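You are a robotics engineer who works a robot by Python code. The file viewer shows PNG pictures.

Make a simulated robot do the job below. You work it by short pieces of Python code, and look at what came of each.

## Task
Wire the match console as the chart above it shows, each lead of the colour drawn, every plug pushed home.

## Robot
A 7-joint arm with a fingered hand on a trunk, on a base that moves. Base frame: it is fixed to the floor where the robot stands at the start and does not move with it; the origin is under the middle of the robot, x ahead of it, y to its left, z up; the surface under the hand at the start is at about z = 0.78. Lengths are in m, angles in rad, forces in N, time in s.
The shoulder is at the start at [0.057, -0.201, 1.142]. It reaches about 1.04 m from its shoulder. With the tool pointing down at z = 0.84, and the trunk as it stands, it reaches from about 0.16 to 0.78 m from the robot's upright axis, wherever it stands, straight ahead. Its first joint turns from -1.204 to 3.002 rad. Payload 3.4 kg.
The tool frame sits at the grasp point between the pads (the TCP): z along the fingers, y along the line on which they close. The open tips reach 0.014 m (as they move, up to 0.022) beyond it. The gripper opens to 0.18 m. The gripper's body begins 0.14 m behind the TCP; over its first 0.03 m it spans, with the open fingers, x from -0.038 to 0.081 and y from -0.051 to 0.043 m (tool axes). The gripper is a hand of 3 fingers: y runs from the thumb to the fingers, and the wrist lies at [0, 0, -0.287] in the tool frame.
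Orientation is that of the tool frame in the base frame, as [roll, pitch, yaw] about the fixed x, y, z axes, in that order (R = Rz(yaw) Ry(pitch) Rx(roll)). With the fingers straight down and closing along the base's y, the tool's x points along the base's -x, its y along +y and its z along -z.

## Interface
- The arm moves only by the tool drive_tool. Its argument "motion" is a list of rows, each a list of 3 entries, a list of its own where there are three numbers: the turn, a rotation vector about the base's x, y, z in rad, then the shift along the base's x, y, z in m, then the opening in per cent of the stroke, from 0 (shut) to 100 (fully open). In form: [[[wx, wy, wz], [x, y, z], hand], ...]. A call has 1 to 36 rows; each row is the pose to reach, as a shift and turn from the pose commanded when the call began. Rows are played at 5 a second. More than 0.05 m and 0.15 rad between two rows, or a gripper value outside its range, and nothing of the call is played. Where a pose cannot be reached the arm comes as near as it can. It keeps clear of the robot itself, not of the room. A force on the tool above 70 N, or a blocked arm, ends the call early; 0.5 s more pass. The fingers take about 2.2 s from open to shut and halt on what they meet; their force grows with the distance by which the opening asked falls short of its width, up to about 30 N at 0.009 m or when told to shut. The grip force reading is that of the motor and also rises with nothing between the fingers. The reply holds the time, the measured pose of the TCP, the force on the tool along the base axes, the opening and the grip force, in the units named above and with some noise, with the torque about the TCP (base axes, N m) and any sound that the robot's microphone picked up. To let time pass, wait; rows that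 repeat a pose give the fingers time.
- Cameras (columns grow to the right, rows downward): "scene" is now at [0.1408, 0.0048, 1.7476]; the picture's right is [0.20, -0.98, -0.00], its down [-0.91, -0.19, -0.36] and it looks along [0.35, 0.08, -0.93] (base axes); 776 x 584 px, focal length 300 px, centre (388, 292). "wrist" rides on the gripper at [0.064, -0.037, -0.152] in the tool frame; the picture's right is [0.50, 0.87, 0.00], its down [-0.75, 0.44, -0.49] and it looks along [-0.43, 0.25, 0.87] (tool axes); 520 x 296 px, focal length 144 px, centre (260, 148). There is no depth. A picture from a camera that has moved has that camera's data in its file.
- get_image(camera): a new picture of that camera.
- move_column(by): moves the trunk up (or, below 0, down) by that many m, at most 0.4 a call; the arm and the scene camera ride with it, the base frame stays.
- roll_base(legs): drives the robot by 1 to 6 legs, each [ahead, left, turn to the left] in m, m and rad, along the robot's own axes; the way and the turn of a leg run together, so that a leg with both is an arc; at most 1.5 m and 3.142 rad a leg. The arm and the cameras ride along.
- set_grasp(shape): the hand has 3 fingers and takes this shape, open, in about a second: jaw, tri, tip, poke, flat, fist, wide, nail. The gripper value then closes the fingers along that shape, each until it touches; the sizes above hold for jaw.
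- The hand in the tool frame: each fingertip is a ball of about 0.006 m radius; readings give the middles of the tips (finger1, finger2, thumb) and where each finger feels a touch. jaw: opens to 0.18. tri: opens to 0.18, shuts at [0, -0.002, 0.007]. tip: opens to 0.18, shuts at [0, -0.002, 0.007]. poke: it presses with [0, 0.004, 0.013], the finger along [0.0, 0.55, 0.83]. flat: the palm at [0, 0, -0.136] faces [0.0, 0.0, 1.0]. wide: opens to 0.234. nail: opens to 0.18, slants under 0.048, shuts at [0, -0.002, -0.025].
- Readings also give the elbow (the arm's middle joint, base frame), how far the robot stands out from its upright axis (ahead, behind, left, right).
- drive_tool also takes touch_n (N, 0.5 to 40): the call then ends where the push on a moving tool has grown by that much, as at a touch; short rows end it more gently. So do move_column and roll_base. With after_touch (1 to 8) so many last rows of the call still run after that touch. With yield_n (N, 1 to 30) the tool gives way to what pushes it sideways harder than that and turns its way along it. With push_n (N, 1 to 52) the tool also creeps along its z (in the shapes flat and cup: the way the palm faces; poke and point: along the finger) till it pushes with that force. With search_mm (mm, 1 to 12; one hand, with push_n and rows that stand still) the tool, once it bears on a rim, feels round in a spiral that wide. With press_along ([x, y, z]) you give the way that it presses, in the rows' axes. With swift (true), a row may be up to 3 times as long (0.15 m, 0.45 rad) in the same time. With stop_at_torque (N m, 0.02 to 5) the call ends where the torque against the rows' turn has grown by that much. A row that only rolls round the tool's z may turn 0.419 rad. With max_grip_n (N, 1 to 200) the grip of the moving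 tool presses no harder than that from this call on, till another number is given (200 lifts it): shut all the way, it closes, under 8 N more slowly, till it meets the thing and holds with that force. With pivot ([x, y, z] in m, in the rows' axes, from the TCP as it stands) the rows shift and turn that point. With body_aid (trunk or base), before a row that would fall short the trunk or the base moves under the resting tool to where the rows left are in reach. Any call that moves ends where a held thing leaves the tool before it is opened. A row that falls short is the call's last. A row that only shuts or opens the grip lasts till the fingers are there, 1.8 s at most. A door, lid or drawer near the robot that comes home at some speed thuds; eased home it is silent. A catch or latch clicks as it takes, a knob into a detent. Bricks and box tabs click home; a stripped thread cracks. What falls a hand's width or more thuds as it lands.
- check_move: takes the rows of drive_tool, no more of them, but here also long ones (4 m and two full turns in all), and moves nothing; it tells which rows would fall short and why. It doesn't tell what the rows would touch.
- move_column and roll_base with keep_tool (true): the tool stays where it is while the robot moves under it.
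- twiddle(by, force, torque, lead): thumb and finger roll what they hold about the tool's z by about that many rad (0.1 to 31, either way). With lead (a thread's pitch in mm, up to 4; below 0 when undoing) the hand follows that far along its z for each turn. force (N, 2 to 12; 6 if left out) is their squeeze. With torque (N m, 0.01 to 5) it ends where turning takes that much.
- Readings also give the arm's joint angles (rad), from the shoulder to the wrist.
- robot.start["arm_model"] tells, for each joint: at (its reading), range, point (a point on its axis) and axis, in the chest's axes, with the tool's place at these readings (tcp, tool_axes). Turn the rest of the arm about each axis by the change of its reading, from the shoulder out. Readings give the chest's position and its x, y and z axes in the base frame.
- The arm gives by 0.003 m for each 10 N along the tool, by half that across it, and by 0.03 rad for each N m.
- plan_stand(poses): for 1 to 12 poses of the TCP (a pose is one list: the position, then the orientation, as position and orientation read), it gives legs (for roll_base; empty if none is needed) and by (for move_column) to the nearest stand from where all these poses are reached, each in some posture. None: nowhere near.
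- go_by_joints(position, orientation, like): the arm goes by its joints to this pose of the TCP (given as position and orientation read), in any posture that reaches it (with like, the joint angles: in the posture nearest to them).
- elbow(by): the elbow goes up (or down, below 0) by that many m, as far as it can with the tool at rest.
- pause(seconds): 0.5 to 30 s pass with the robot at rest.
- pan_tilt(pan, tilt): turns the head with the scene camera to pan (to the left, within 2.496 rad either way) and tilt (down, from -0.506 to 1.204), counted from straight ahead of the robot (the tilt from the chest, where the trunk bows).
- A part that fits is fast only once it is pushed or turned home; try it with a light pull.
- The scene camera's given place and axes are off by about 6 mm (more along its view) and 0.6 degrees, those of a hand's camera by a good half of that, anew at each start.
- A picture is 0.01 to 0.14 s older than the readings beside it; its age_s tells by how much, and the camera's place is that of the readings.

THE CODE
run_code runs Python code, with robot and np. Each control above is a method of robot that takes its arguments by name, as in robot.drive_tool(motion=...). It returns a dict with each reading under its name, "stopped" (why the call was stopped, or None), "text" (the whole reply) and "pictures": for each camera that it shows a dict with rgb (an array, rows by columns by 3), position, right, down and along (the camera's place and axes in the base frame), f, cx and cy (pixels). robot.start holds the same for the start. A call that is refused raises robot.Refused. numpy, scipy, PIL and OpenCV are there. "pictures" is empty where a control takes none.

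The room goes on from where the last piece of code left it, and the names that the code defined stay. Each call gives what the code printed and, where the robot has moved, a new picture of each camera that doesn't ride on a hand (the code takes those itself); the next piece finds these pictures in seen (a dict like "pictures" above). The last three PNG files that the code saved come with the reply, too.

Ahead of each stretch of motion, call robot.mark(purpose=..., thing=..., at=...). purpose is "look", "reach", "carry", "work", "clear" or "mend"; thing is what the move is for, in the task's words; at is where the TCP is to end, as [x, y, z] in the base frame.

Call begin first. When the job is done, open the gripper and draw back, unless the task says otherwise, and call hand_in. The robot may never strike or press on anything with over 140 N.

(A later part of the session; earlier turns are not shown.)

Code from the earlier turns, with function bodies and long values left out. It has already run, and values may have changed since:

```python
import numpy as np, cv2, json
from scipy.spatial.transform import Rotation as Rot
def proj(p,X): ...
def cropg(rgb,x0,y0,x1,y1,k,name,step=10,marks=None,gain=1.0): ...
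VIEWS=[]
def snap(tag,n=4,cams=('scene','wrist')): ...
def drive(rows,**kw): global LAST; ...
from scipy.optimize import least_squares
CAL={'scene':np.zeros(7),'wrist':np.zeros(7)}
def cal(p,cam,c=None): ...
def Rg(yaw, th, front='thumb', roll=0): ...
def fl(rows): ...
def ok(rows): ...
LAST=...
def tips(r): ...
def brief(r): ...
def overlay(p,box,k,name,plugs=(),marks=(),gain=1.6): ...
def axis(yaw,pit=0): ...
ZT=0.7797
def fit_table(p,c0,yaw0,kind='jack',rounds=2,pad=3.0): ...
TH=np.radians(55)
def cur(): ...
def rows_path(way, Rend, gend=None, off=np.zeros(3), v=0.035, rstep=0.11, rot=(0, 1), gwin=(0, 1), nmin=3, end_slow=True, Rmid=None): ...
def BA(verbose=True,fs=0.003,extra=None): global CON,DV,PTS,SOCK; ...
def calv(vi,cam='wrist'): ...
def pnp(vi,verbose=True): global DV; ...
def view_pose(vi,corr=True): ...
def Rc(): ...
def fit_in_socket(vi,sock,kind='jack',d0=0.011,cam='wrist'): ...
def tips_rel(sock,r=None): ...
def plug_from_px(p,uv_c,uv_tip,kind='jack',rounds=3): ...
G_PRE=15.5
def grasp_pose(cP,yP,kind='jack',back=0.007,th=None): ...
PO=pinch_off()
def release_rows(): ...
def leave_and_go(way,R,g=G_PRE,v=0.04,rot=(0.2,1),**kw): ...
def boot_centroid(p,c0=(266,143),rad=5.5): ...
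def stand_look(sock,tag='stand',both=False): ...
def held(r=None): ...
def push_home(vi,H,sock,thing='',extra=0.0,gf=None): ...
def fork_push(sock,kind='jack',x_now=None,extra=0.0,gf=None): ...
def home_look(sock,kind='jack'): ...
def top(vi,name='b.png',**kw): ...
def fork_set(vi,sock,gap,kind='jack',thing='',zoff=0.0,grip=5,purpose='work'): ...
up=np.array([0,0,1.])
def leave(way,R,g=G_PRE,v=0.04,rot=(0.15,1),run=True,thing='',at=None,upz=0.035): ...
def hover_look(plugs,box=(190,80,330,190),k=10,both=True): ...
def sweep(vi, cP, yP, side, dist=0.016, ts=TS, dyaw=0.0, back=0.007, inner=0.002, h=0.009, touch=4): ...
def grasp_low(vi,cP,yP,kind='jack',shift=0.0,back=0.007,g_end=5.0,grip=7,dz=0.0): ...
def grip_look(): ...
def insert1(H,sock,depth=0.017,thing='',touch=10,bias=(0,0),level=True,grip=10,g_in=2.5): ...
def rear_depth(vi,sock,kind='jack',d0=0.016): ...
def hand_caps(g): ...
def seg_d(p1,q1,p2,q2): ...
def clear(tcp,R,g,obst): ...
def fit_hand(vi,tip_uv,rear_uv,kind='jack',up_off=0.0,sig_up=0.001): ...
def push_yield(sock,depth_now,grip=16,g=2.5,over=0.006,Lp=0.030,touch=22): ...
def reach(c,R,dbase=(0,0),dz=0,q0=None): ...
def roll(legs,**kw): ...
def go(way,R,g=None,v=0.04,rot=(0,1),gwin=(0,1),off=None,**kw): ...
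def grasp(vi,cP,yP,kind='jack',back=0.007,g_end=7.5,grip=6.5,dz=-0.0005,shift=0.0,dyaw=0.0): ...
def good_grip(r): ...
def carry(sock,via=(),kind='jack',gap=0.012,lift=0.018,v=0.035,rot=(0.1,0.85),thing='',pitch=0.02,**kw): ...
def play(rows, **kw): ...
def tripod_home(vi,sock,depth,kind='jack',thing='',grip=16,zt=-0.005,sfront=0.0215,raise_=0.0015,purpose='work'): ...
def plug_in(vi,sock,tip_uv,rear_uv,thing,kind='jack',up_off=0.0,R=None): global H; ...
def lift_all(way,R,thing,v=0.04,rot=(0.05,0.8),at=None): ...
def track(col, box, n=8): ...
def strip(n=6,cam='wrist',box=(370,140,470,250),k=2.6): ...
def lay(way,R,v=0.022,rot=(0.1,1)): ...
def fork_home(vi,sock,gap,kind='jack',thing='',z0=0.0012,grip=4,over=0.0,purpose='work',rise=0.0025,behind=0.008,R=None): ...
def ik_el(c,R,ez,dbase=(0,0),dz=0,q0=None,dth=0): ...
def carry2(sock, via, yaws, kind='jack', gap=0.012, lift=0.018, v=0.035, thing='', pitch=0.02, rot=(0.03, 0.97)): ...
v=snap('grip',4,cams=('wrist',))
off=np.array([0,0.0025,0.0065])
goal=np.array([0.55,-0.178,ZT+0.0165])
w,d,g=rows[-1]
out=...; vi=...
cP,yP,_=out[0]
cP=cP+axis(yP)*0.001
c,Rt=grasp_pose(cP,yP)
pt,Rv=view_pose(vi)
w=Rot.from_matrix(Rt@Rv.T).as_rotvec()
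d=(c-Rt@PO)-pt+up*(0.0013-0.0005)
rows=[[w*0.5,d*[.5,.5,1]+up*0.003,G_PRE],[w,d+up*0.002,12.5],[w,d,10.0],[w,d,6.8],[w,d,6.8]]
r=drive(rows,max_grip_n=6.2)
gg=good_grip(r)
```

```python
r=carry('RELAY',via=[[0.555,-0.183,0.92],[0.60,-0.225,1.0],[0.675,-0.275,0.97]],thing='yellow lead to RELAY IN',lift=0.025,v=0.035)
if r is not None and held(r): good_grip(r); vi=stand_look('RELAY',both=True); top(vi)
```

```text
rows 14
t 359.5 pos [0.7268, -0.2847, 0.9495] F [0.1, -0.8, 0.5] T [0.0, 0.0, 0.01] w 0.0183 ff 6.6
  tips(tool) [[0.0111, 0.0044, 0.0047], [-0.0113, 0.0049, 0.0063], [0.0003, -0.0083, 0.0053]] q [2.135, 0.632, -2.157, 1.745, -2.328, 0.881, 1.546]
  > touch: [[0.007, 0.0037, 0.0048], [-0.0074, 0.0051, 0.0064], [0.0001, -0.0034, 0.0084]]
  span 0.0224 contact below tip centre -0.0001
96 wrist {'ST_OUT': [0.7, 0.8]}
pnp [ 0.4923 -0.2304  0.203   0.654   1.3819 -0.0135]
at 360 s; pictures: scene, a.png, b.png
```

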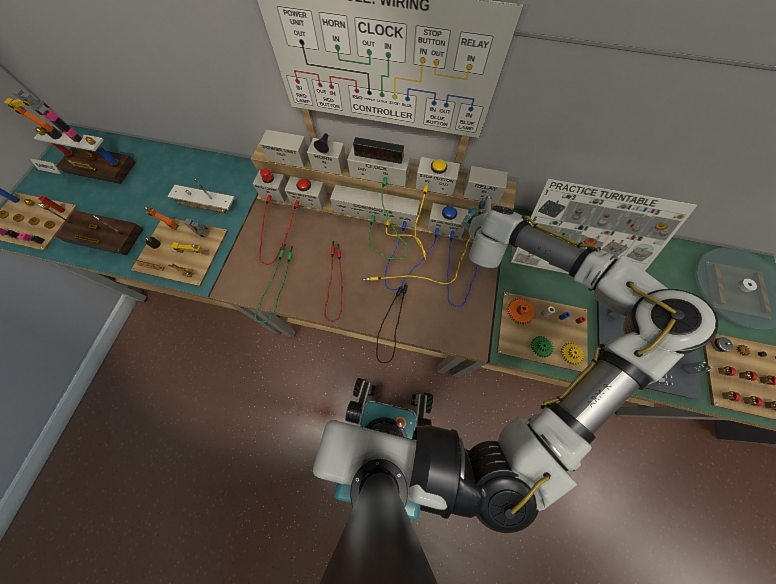

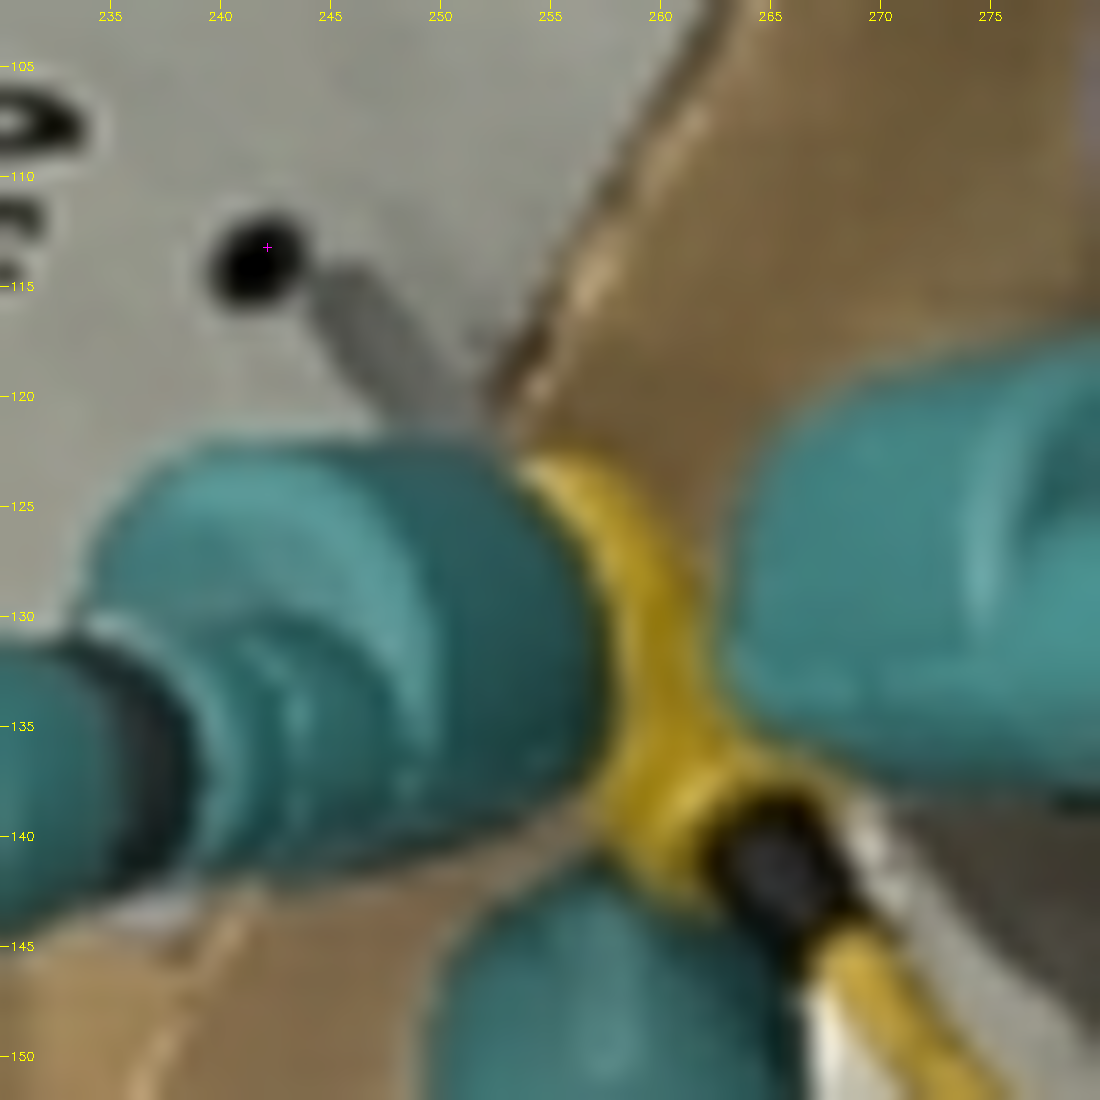

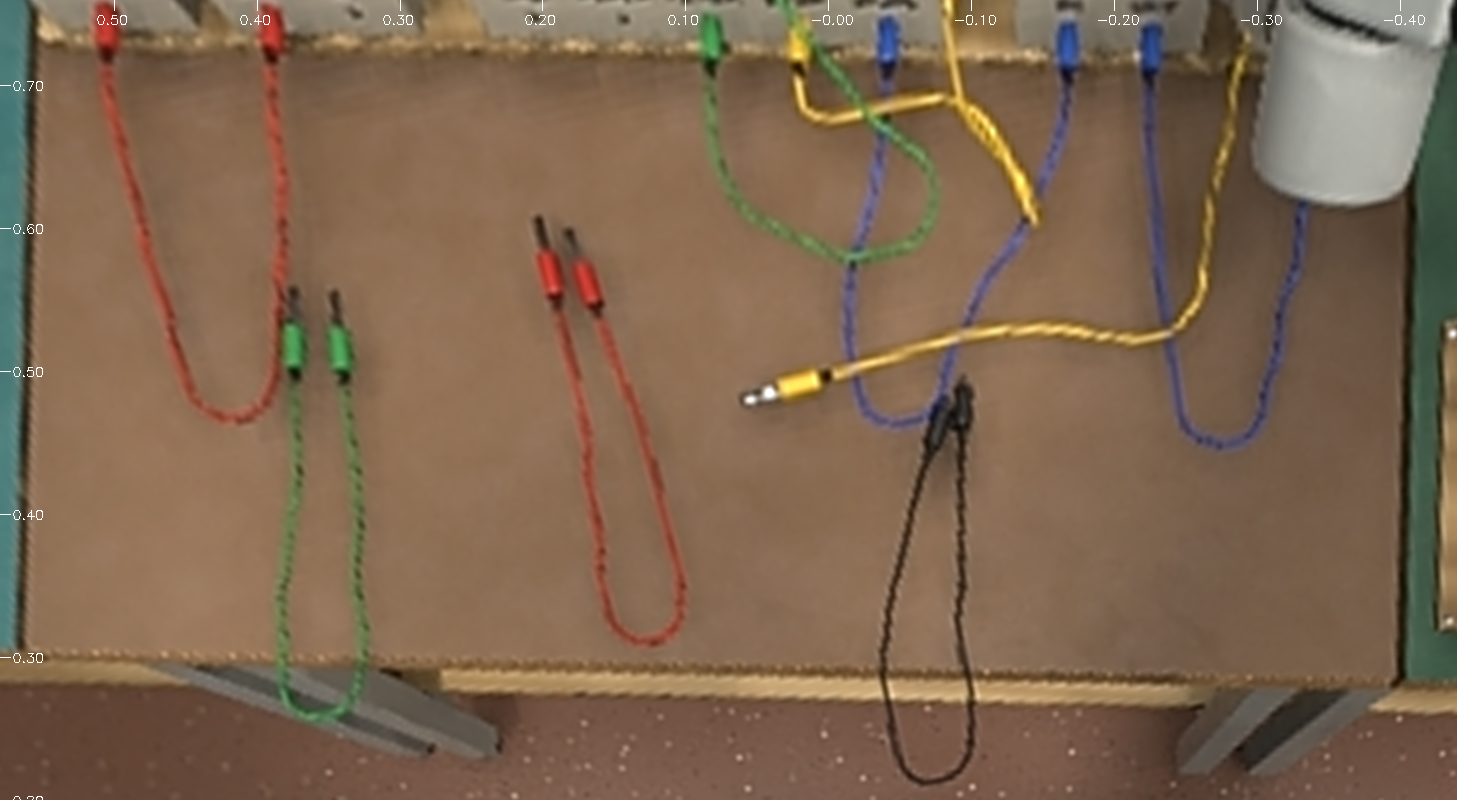

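```python
def fix_hole(vi,sock,uv):
    p=calv(vi); z=(SOCK[sock]-p['position'])@p['along']; e=np.array(uv)-proj(p,SOCK[sock]); d0=DV[(vi,'wrist')].copy()
    def f(d):
        q=cal(VIEWS[vi]['wrist'],'wrist',CAL['wrist']+np.r_[d,0]); return np.r_[(proj(q,SOCK[sock])-uv)/0.1,(d-d0)/[.001,.001,.001,.002,.002,.002]]
    DV[(vi,'wrist')]=least_squares(f,d0,x_scale=0.001).x; print('hole off by',np.round(e,2),'px')
fix_hole(vi,'RELAY',(241.7,113.9))
vi=plug_in(vi,'RELAY',(246.0,115.9),(264.0,139.8),'yellow plug into RELAY IN')
```

```text
hole off by [-0.47  0.63] px
yaw-con -1.9 pitch -0.6 pinch from front 0.0256 res [ 0.5  0.4 -0.3 -0.1  0.9 -0.   0.  -0.3  0.3]
tip - socket [-6.5 -2.7 -1.5]
t 361.8 pos [0.7458, -0.2847, 0.9516] F [-2.6, 0.3, -0.3] T [0.0, 0.01, -0.01] w 0.0168 ff 7.9
  tips(tool) [[0.0109, 0.0053, 0.0066], [-0.0113, 0.0037, 0.0062], [-0.0006, -0.0072, 0.0042]] q [2.126, 0.618, -2.164, 1.681, -2.314, 0.819, 1.496]
  > touch: [[0.0072, 0.0051, 0.0061], [-0.0069, 0.0049, 0.005], [0.0002, -0.0026, 0.0074]]
tip now [11.6  0.8  1.1]
t 364.7 pos [0.7345, -0.2853, 0.9537] F [-2.0, 0.9, 0.8] T [0.0, 0.0, -0.01] w 0.0026 ff 3.7
  tips(tool) [[0.0061, 0.0049, 0.0063], [-0.0071, 0.0042, 0.0072], [-0.0002, -0.0038, 0.0065]] q [2.142, 0.634, -2.171, 1.728, -2.33, 0.838, 1.52]
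  > touch: [-, [-0.0036, 0.0026, 0.0086], -]
[[-55.0, -6.7, 4.5], [-54.3, 6.5, 4.5], [-50.2, -0.3, 11.6]]
t 366.8 pos [0.7557, -0.2849, 0.9577] F [-19.2, 0.6, 2.3] T [0.01, 0.24, 0.04] w 0.0037 ff 3.9
  tips(tool) [[0.0061, 0.0069, 0.0063], [-0.0078, 0.0075, 0.0072], [-0.0002, -0.0018, 0.0059]] q [2.108, 0.62, -2.154, 1.655, -2.344, 0.792, 1.492]
  > touch: [[0.0062, 0.0061, 0.0118], [-0.0068, 0.0067, 0.012], -]
  > heard: snap
[[-34.6, -5.9, 6.8], [-34.7, 8.0, 5.9], [-30.6, 0.6, 14.4]] SNAP
fork by picture [-34.1   0.3   5.1]
at 367 s; pictures: scene, a.png, b.png
```

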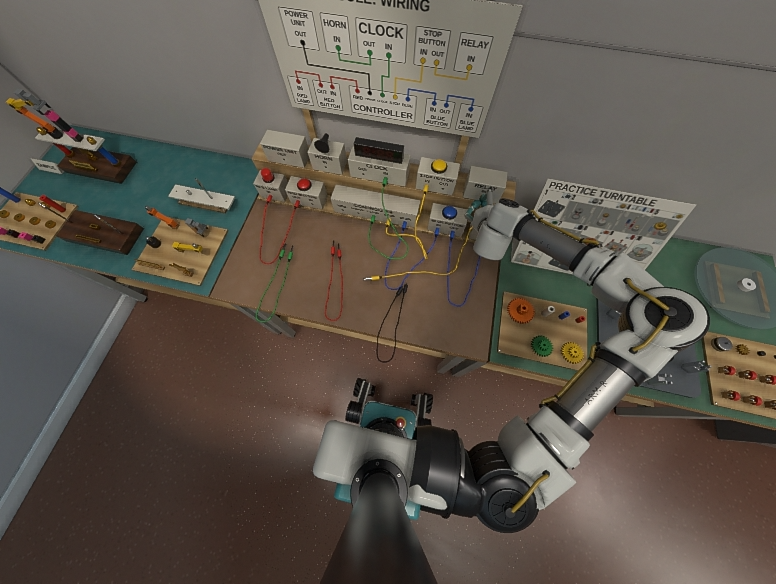

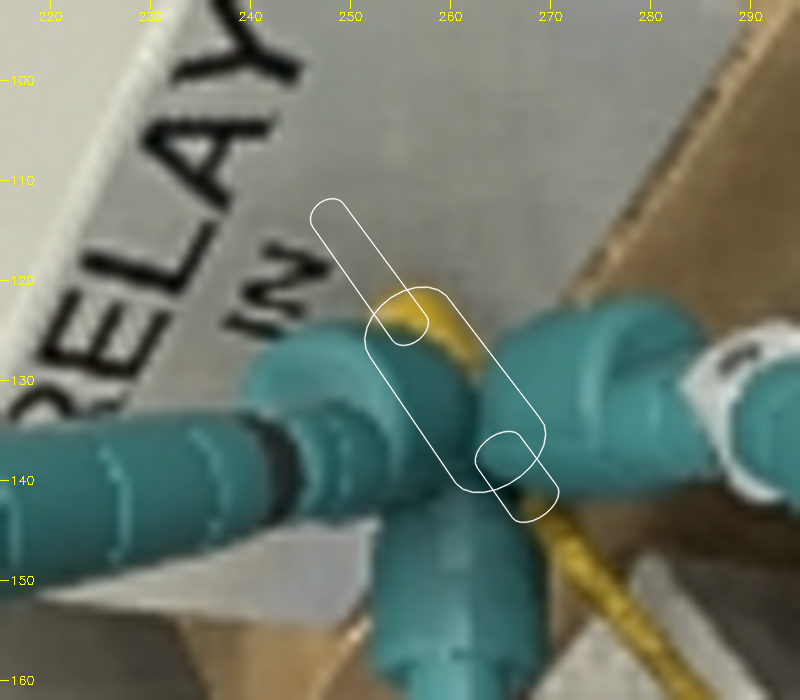

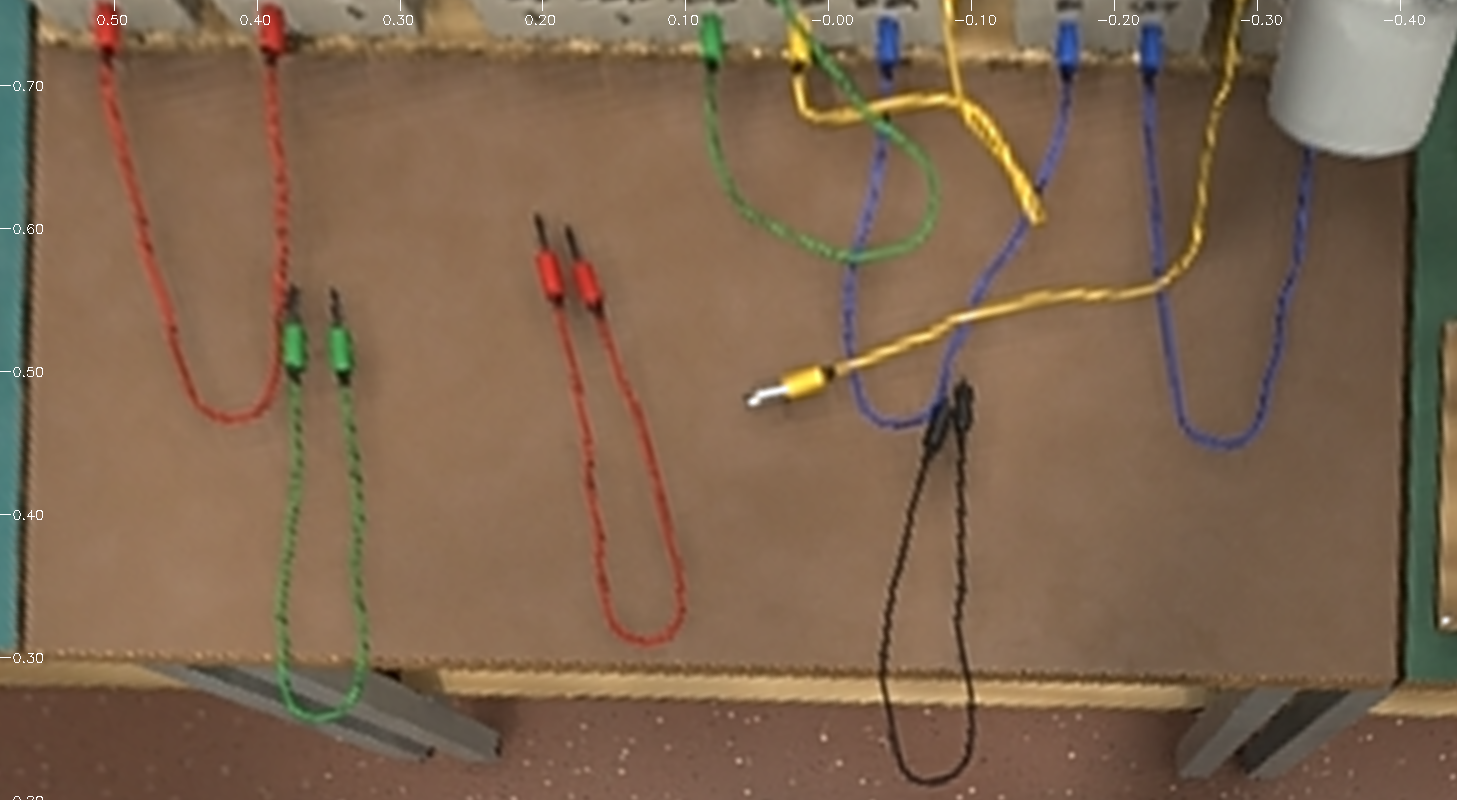

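```python
ps=calv(vi,'scene')
cS,yS,e=fit_table(ps,np.array([0.492,0.016,0.7867]),np.radians(109),rounds=3); print(cS,np.degrees(yS),e)
u,v_=proj(ps,cS); overlay(ps,(int(u)-25,int(v_)-35,int(u)+65,int(v_)+25),14,'a.png',[(cS,axis(yS),'jack')])
cg,_=grasp_pose(cS,yS); hov=cg+[0,0,0.026]
for yH in (95,103,109):
    Rt=Rg(np.radians(yH),TH)
    rows=leave([[0.66,-0.22,0.99],[0.55,-0.08,0.94],hov+[0.004,-0.012,0.035],hov],Rt,upz=0.03,rot=(0.1,0.85),run=False)
    print(yH,len(rows),robot.check_move(motion=fl(rows))['text'])
    for ez in (1.1,1.2,1.27,1.33):
        print('   ',ez,ik_el(cg,Rt,ez,q0=np.array([2.1,0.2,-2.3,1.5,-2.5,-0.6,1.2])),ik_el(cg,Rt,ez,q0=np.array([1.6,0.3,-2.1,1.3,-0.2,0.7,-1.8]))[:3])
print(LAST['elbow'])
```

```text
[0.4921 0.017  0.7867] 110.52709486580098 11.822063277058739
95 23 every row is in reach
fingertips at the last pose, as now bent (base frame): [[0.501, 0.01, 0.814], [0.487, 0.01, 0.813], [0.494, 0.014, 0.821]]
    1.1 ([1.54, 0.58, -1.78, 1.79, -4.15, -0.52, 2.22], 0.0, -1.29, [0.33, -0.51, 1.1]) ([1.57, 0.55, -2.08, 1.55, -0.36, 0.51, -1.66], 0.0, 0.49)
    1.2 ([1.86, 0.39, -2.19, 1.64, -3.25, -0.43, 1.55], 0.0, -0.39, [0.36, -0.45, 1.2]) ([1.88, 0.38, -2.53, 1.74, 0.63, 0.43, -2.42], 0.0, 0.04)
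    1.27 ([2.06, 0.03, -2.74, 1.45, -2.21, -0.74, 0.82], 0.0, -0.17, [0.36, -0.33, 1.27]) ([2.07, 0.1, -2.82, 1.81, 1.26, 0.66, -2.82], 0.0, -0.26)
    1.33 ([2.12, -0.17, -2.99, 1.44, -1.88, -0.94, 0.69], 0.143, -0.43, [0.35, -0.26, 1.29]) ([2.15, -0.18, -3.06, 1.83, 1.54, 0.95, -2.9], 0.112, -0.49)
103 24 every row is in reach
fingertips at the last pose, as now bent (base frame): [[0.501, 0.011, 0.814], [0.487, 0.008, 0.813], [0.494, 0.014, 0.821]]
    1.1 ([1.54, 0.52, -1.75, 1.63, -3.96, -0.7, 1.96], 0.0, -1.1, [0.34, -0.49, 1.1]) ([1.57, 0.49, -2.08, 1.42, -0.32, 0.7, -1.76], 0.0, 0.48)
    1.2 ([1.86, 0.32, -2.22, 1.49, -3.17, -0.63, 1.41], 0.0, -0.31, [0.37, -0.43, 1.2]) ([1.88, 0.31, -2.58, 1.58, 0.5, 0.63, -2.34], 0.0, -0.01)
    1.27 ([2.06, -0.17, -2.97, 1.31, -2.06, -1.03, 0.77], 0.017, -0.4, [0.36, -0.26, 1.26]) ([2.07, -0.05, -2.98, 1.68, 1.2, 0.91, -2.76], 0.0, -0.42)
    1.33 ([2.08, -0.17, -2.97, 1.34, -2.05, -1.01, 0.77], 0.185, -0.4, [0.36, -0.26, 1.27]) ([2.11, -0.19, -3.1, 1.71, 1.36, 1.03, -2.82], 0.155, -0.53)
109 25 every row is in reach
fingertips at the last pose, as now bent (base frame): [[0.5, 0.011, 0.814], [0.487, 0.008, 0.813], [0.493, 0.014, 0.821]]
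    1.1 ([1.55, 0.46, -1.74, 1.52, -3.87, -0.84, 1.82], 0.0, -1.01, [0.35, -0.47, 1.1]) ([1.58, 0.43, -2.09, 1.32, -0.29, 0.83, -1.83], 0.0, 0.47)
    1.2 ([1.86, 0.25, -2.26, 1.37, -3.11, -0.78, 1.32], 0.0, -0.25, [0.37, -0.4, 1.2]) ([1.88, 0.24, -2.62, 1.47, 0.47, 0.78, -2.34], 0.0, -0.06)
    1.27 ([2.03, -0.17, -2.94, 1.22, -2.17, -1.09, 0.82], 0.056, -0.38, [0.36, -0.26, 1.25]) ([2.06, -0.2, -3.14, 1.58, 1.23, 1.11, -2.75], 0.026, -0.57)
    1.33 ([2.05, -0.17, -2.94, 1.25, -2.16, -1.07, 0.81], 0.222, -0.38, [0.36, -0.26, 1.26]) ([2.08, -0.2, -3.13, 1.61, 1.24, 1.09, -2.77], 0.193, -0.56)
[0.303, -0.5289, 1.2711]
at 367 s; pictures: scene, a.png
```

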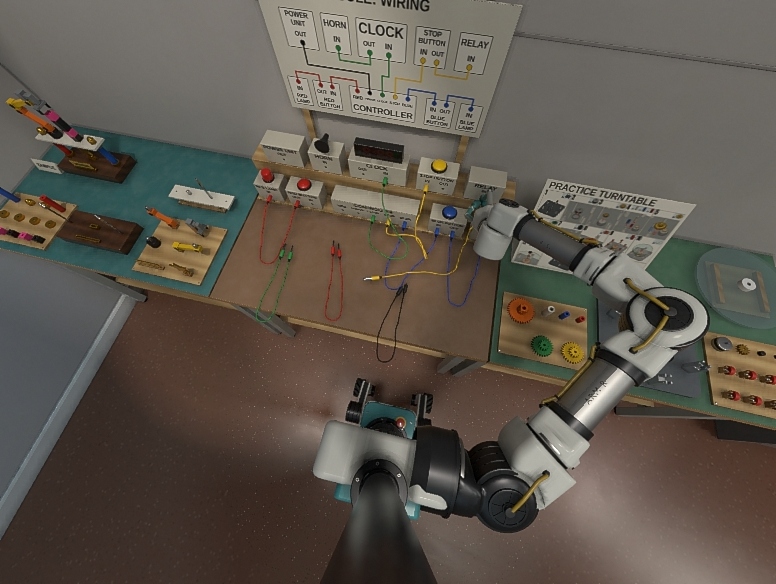

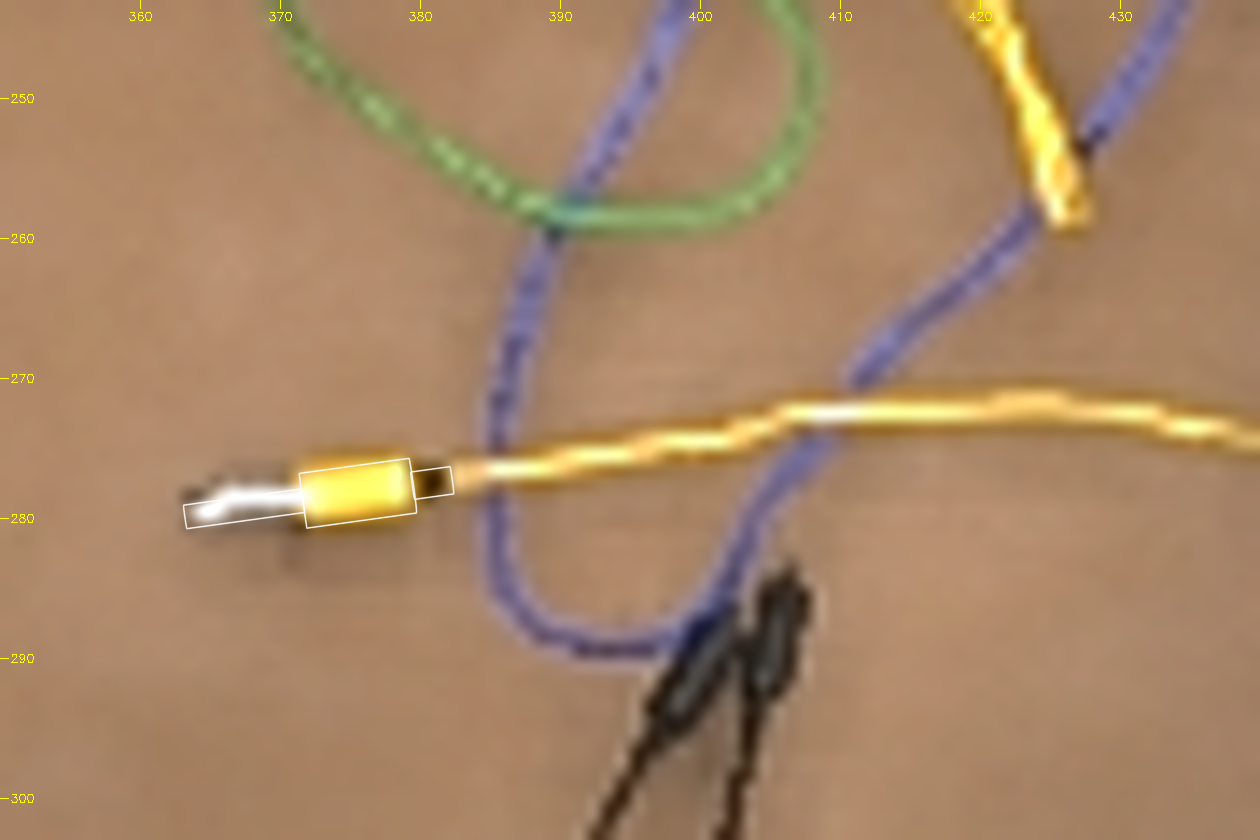

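```python
Rt=Rg(np.radians(104),TH)
r=leave([[0.66,-0.22,0.995],[0.55,-0.08,0.945],hov+[0.004,-0.012,0.035],hov],Rt,upz=0.03,rot=(0.1,0.85),thing='yellow lead, second plug')
print(LAST['elbow'])
vi,out=hover_look([(cS,yS)]); top(vi)
```

```text
t 372.1 pos [0.4929, 0.0081, 0.8224] F [0.0, 0.7, 0.1] T [-0.01, 0.0, -0.01] w 0.0277 ff 0.0
  tips(tool) [[0.0176, 0.0107, 0.0069], [-0.0182, 0.01, 0.0068], [-0.0007, -0.0199, 0.0081]] q [1.393, 0.538, -1.712, 1.398, -0.721, 0.846, -1.491]
[0.3311, -0.4994, 1.0505]
99 wrist {}
no holes seen
[0.4923 0.0166 0.7867] 109.48087271636405 11.101665116355155
at 372 s; pictures: scene, a.png, b.png
```

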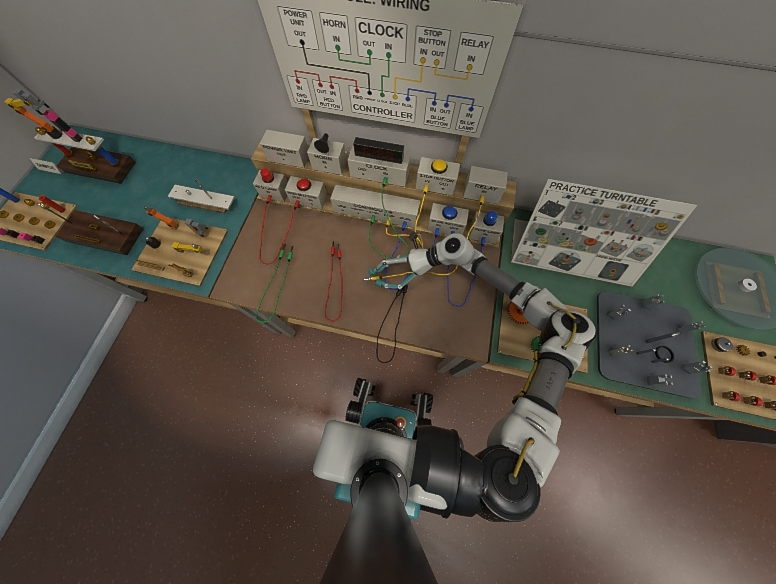

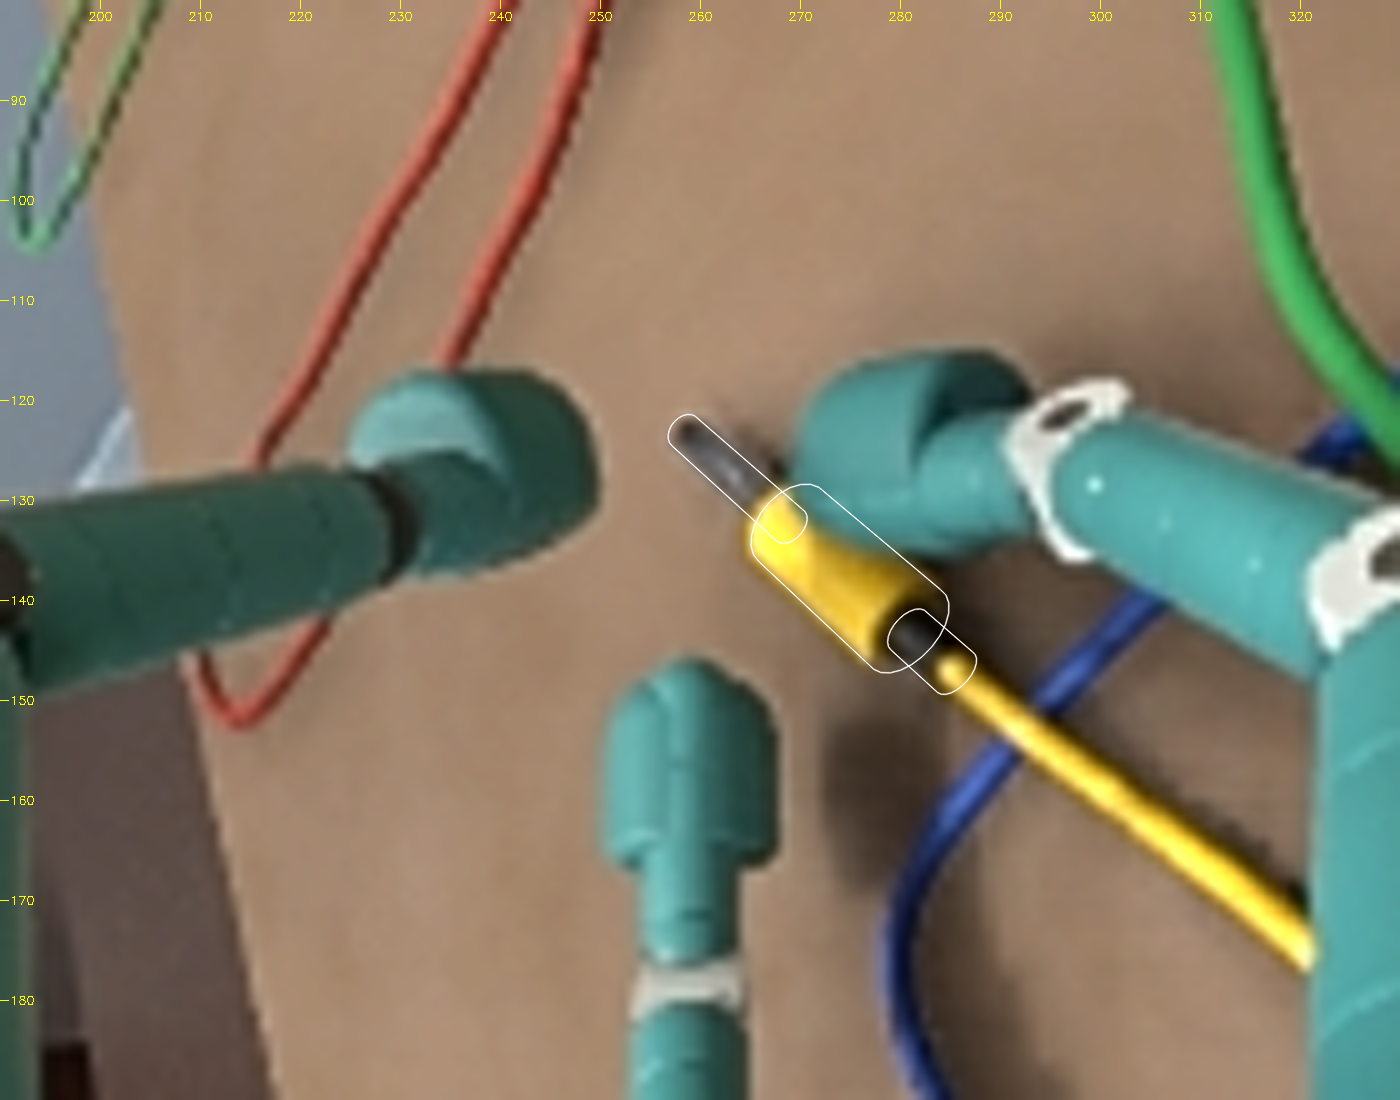

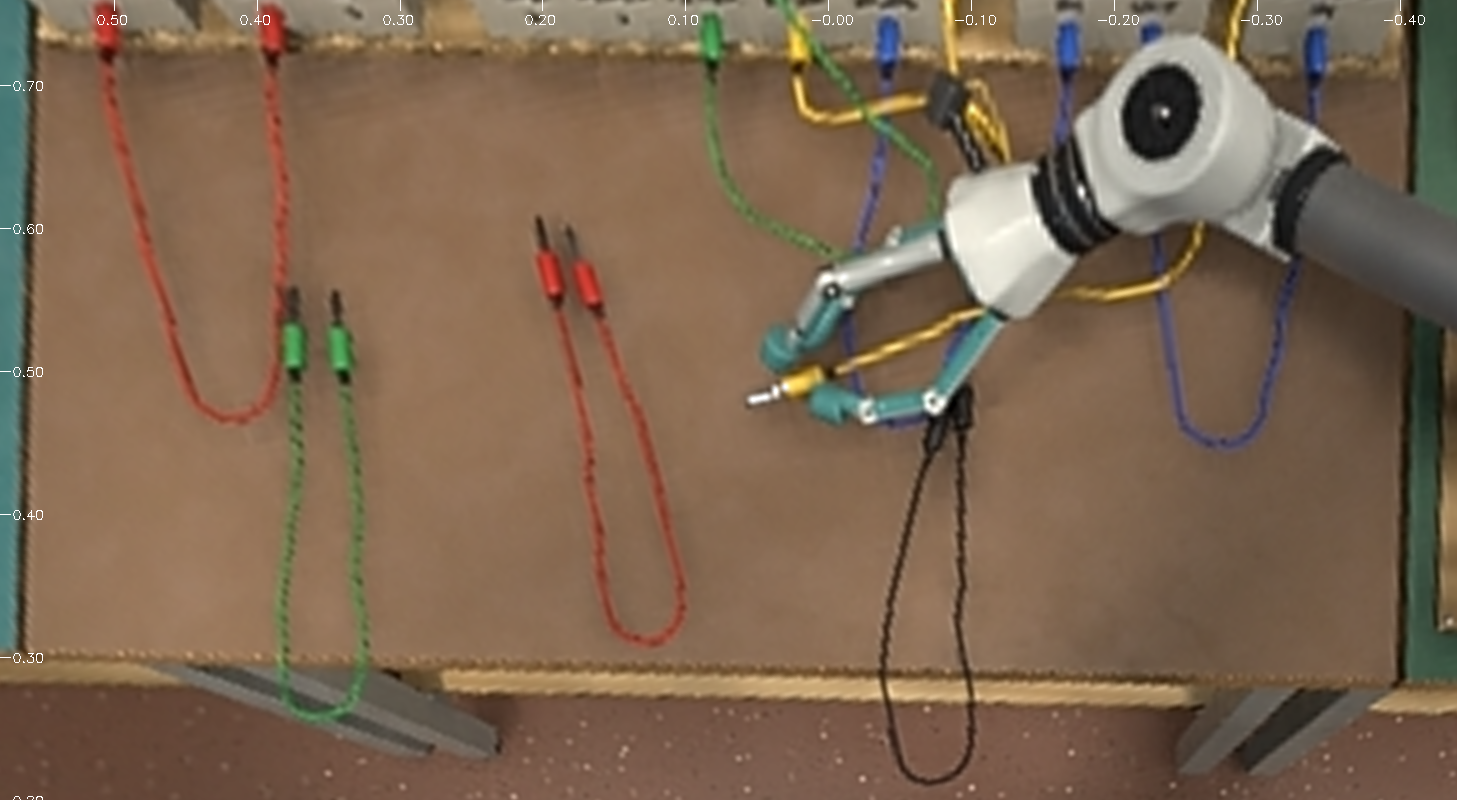

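```python
cP,yP,_=out[0]
r=grasp(vi,cP,yP,g_end=6.8,grip=6.2,dyaw=-0.03,dz=-0.001); gg=good_grip(r); print(gg); grip_look()
```

```text
t 373.8 pos [0.4964, 0.0103, 0.7972] F [-0.4, 0.9, -0.6] T [0.04, 0.01, 0.02] w 0.0137 ff 5.6
  tips(tool) [[0.0115, 0.004, 0.0055], [-0.0105, 0.0045, 0.0058], [-0.0003, -0.0076, 0.0052]] q [1.37, 0.478, -1.719, 1.288, -0.717, 0.93, -1.569]
  > mean force: [0.22, 0.07, -0.3]
  > touch: [[0.0075, 0.0041, 0.0063], [-0.0073, 0.0043, 0.0056], [-0.0002, -0.0033, 0.0079]]
 tips z [11.1 10.5 20.7]
  span 0.0220 contact below tip centre 0.0001
True
at 374 s; pictures: scene, b.png
```

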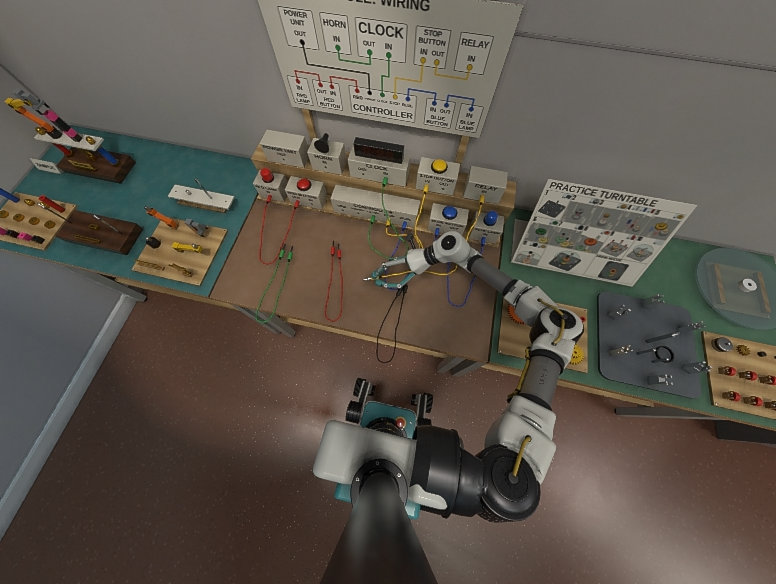

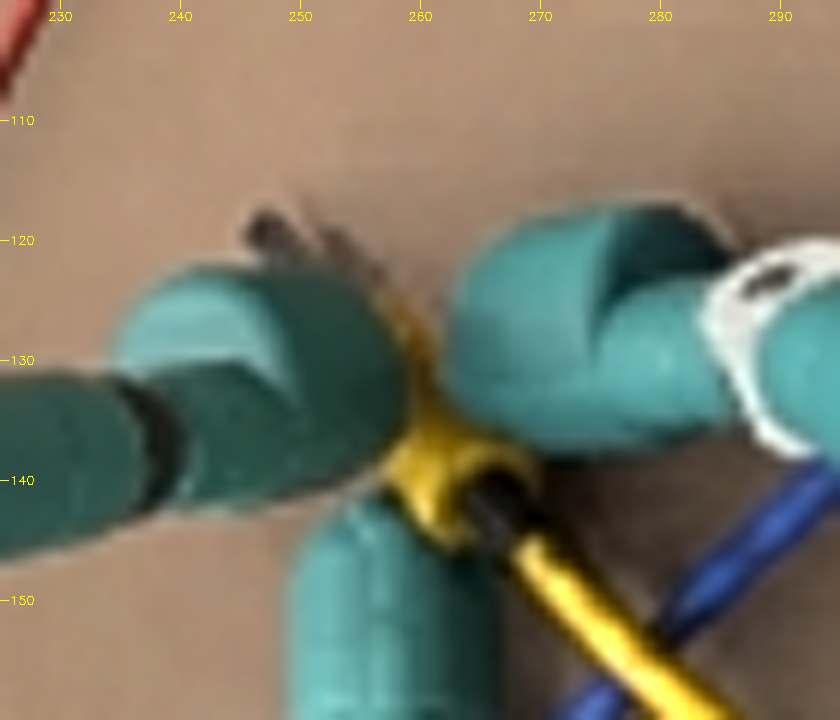

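```python
r=carry('ST_OUT',via=[[0.50,-0.02,0.895],[0.54,-0.13,0.98],[0.65,-0.168,0.972]],thing='yellow lead to STOP BUTTON OUT',lift=0.025,v=0.035,rot=(0.08,0.85))
print(LAST['elbow'])
if r is not None and held(r): good_grip(r); vi=stand_look('ST_OUT',both=True); top(vi)
```

```text
rows 24
t 375.6 pos [0.5005, -0.0267, 0.9059] F [0.0, -0.8, -0.8] T [0.0, -0.02, 0.01] w 0.0124 ff 0.0
  tips(tool) [[0.0128, 0.0066, 0.0082], [-0.0119, 0.0066, 0.008], [0.0001, -0.0121, 0.0065]] q [1.543, 0.7, -1.714, 1.627, -0.801, 0.733, -1.192]
  > touch: [[0.0077, 0.0073, 0.0076], [-0.007, 0.0069, 0.0079], -]
  > stopped in row 7: the held thing left the tool; the commanded pose is now the measured one
t 380.7 pos [0.7296, -0.1519, 0.9474] F [0.5, -0.1, 0.0] T [-0.01, 0.0, 0.01] w 0.0121 ff 0.1
  tips(tool) [[0.0117, 0.0058, 0.0074], [-0.0119, 0.0053, 0.0077], [0.0001, -0.0121, 0.0065]] q [1.93, 0.41, -1.866, 1.63, -2.361, 1.136, 1.52]
  > touch: [[0.0066, 0.0064, 0.0074], [-0.0075, 0.0065, 0.0083], -]
[0.3554, -0.4559, 1.2309]
  span 0.0236 contact below tip centre 0.0009
101 wrist {}
no holes seen
at 381 s; pictures: scene, a.png, b.png
```

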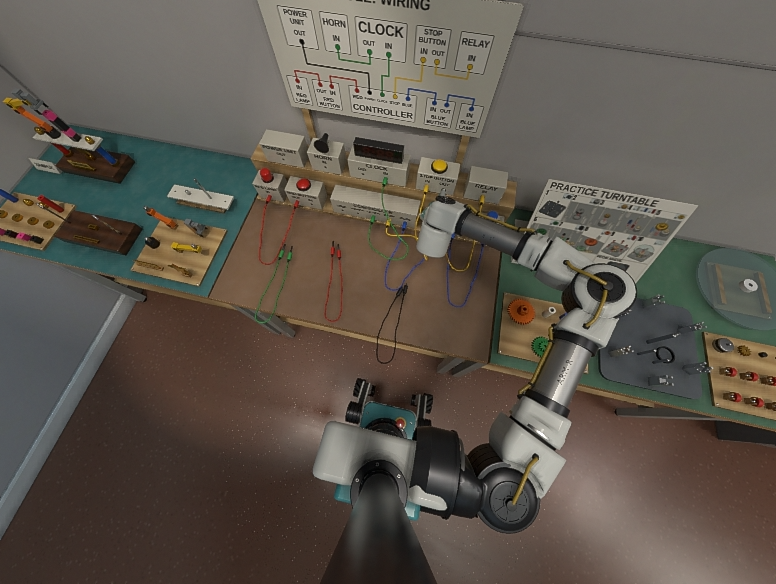

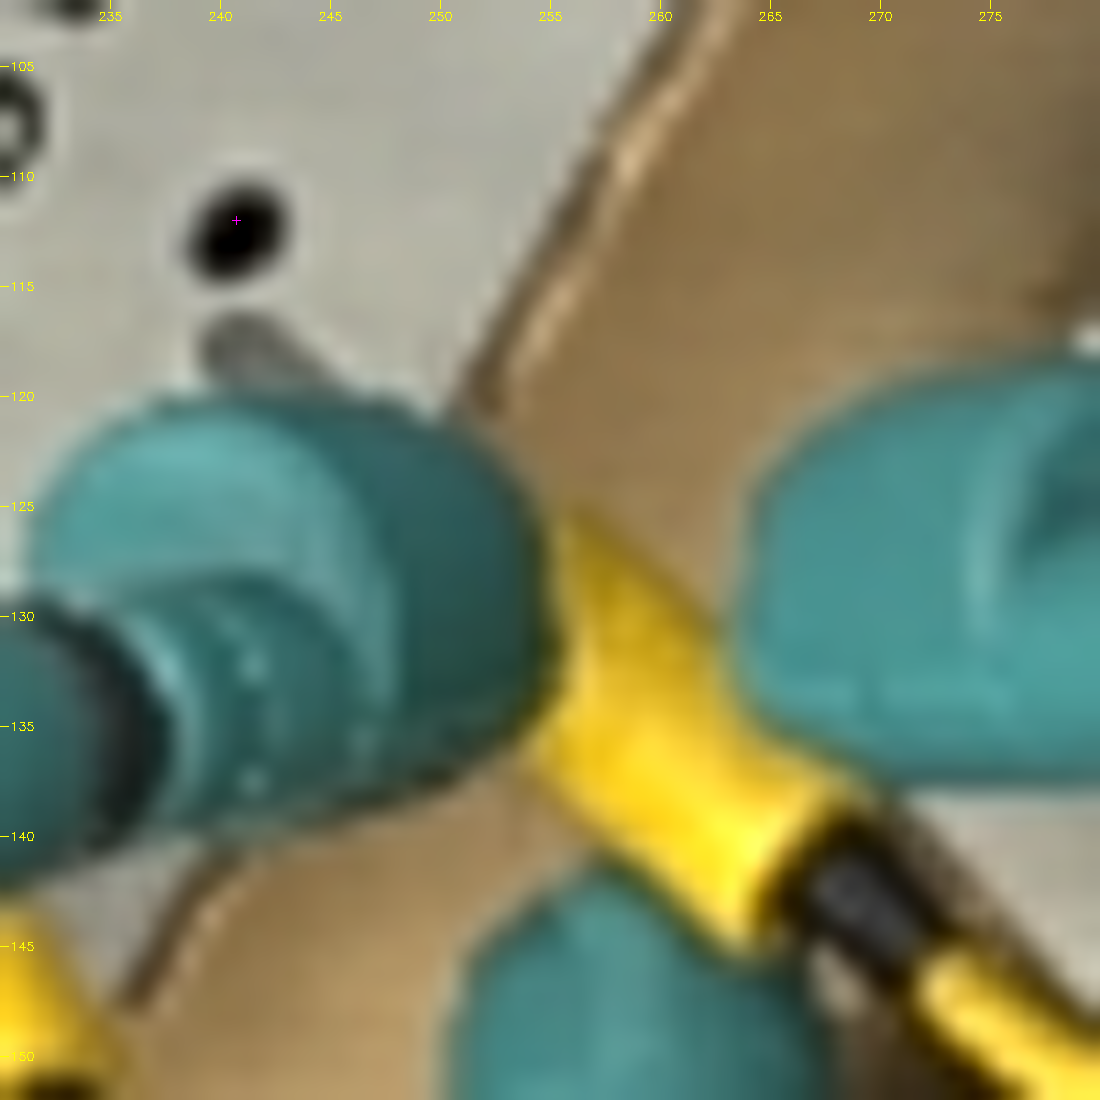

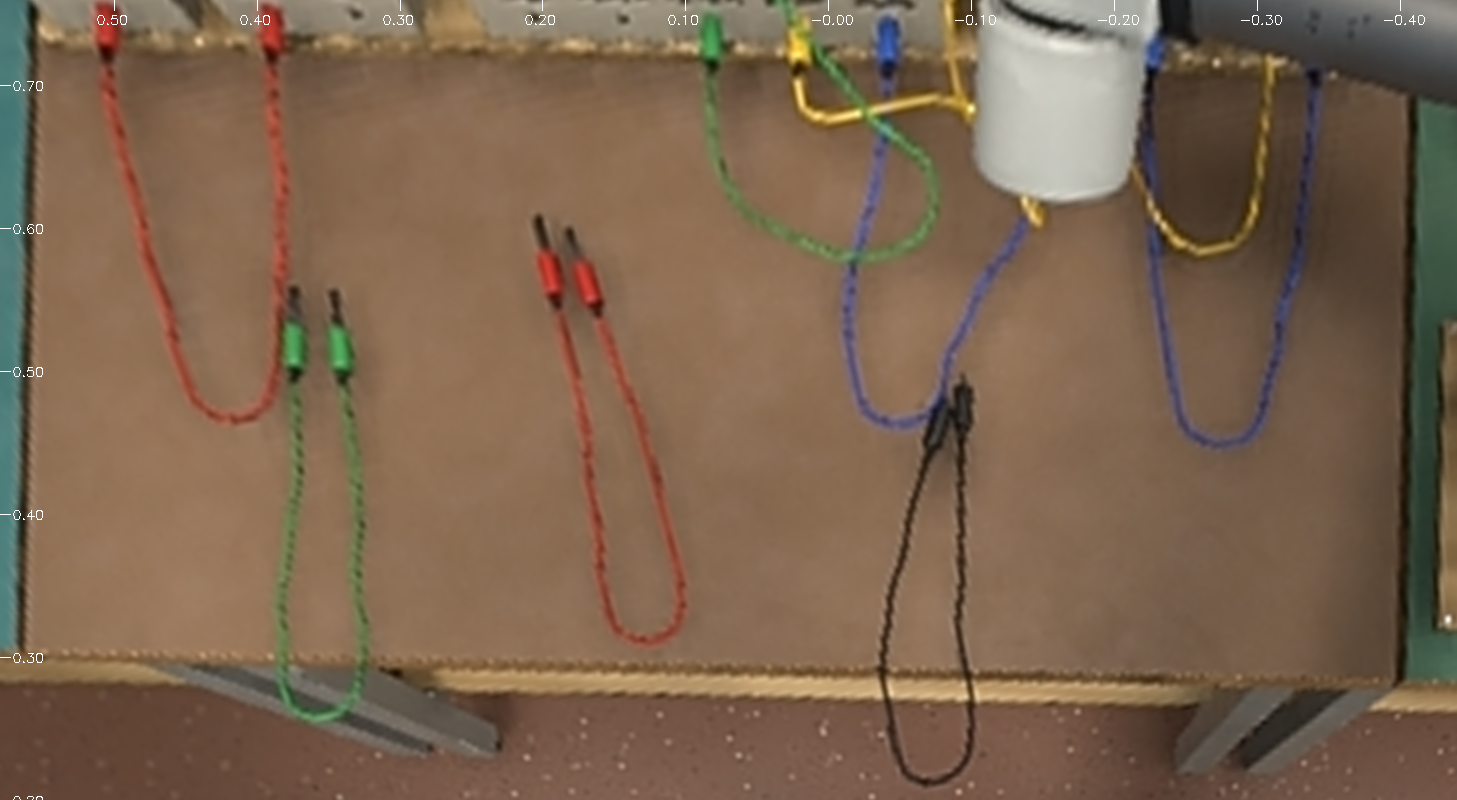

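```python
robot.mark(purpose='work',thing='yellow plug into STOP BUTTON OUT',at=list(map(float,cur()[0])))
r=drive([[[0,0,0],[0,0,0],4.5]],max_grip_n=5); brief(r); good_grip(r); vi=stand_look('ST_OUT')
```

```text
t 381.6 pos [0.7303, -0.1517, 0.9481] F [0.2, 0.0, 0.4] T [0.03, 0.03, 0.03] w 0.0106 ff 4.8
  tips(tool) [[0.0112, 0.0041, 0.0067], [-0.0111, 0.0037, 0.007], [0.0, -0.0086, 0.0063]] q [1.93, 0.412, -1.864, 1.63, -2.36, 1.136, 1.518]
  > mean force: [0.04, 0.09, 0.03]
  > touch: [[0.0071, 0.0036, 0.007], [-0.0067, 0.0045, 0.0069], [0.0002, -0.0036, 0.0085]]
  span 0.0223 contact below tip centre 0.0002
102 wrist {}
no holes seen
at 382 s; pictures: scene, a.png
```

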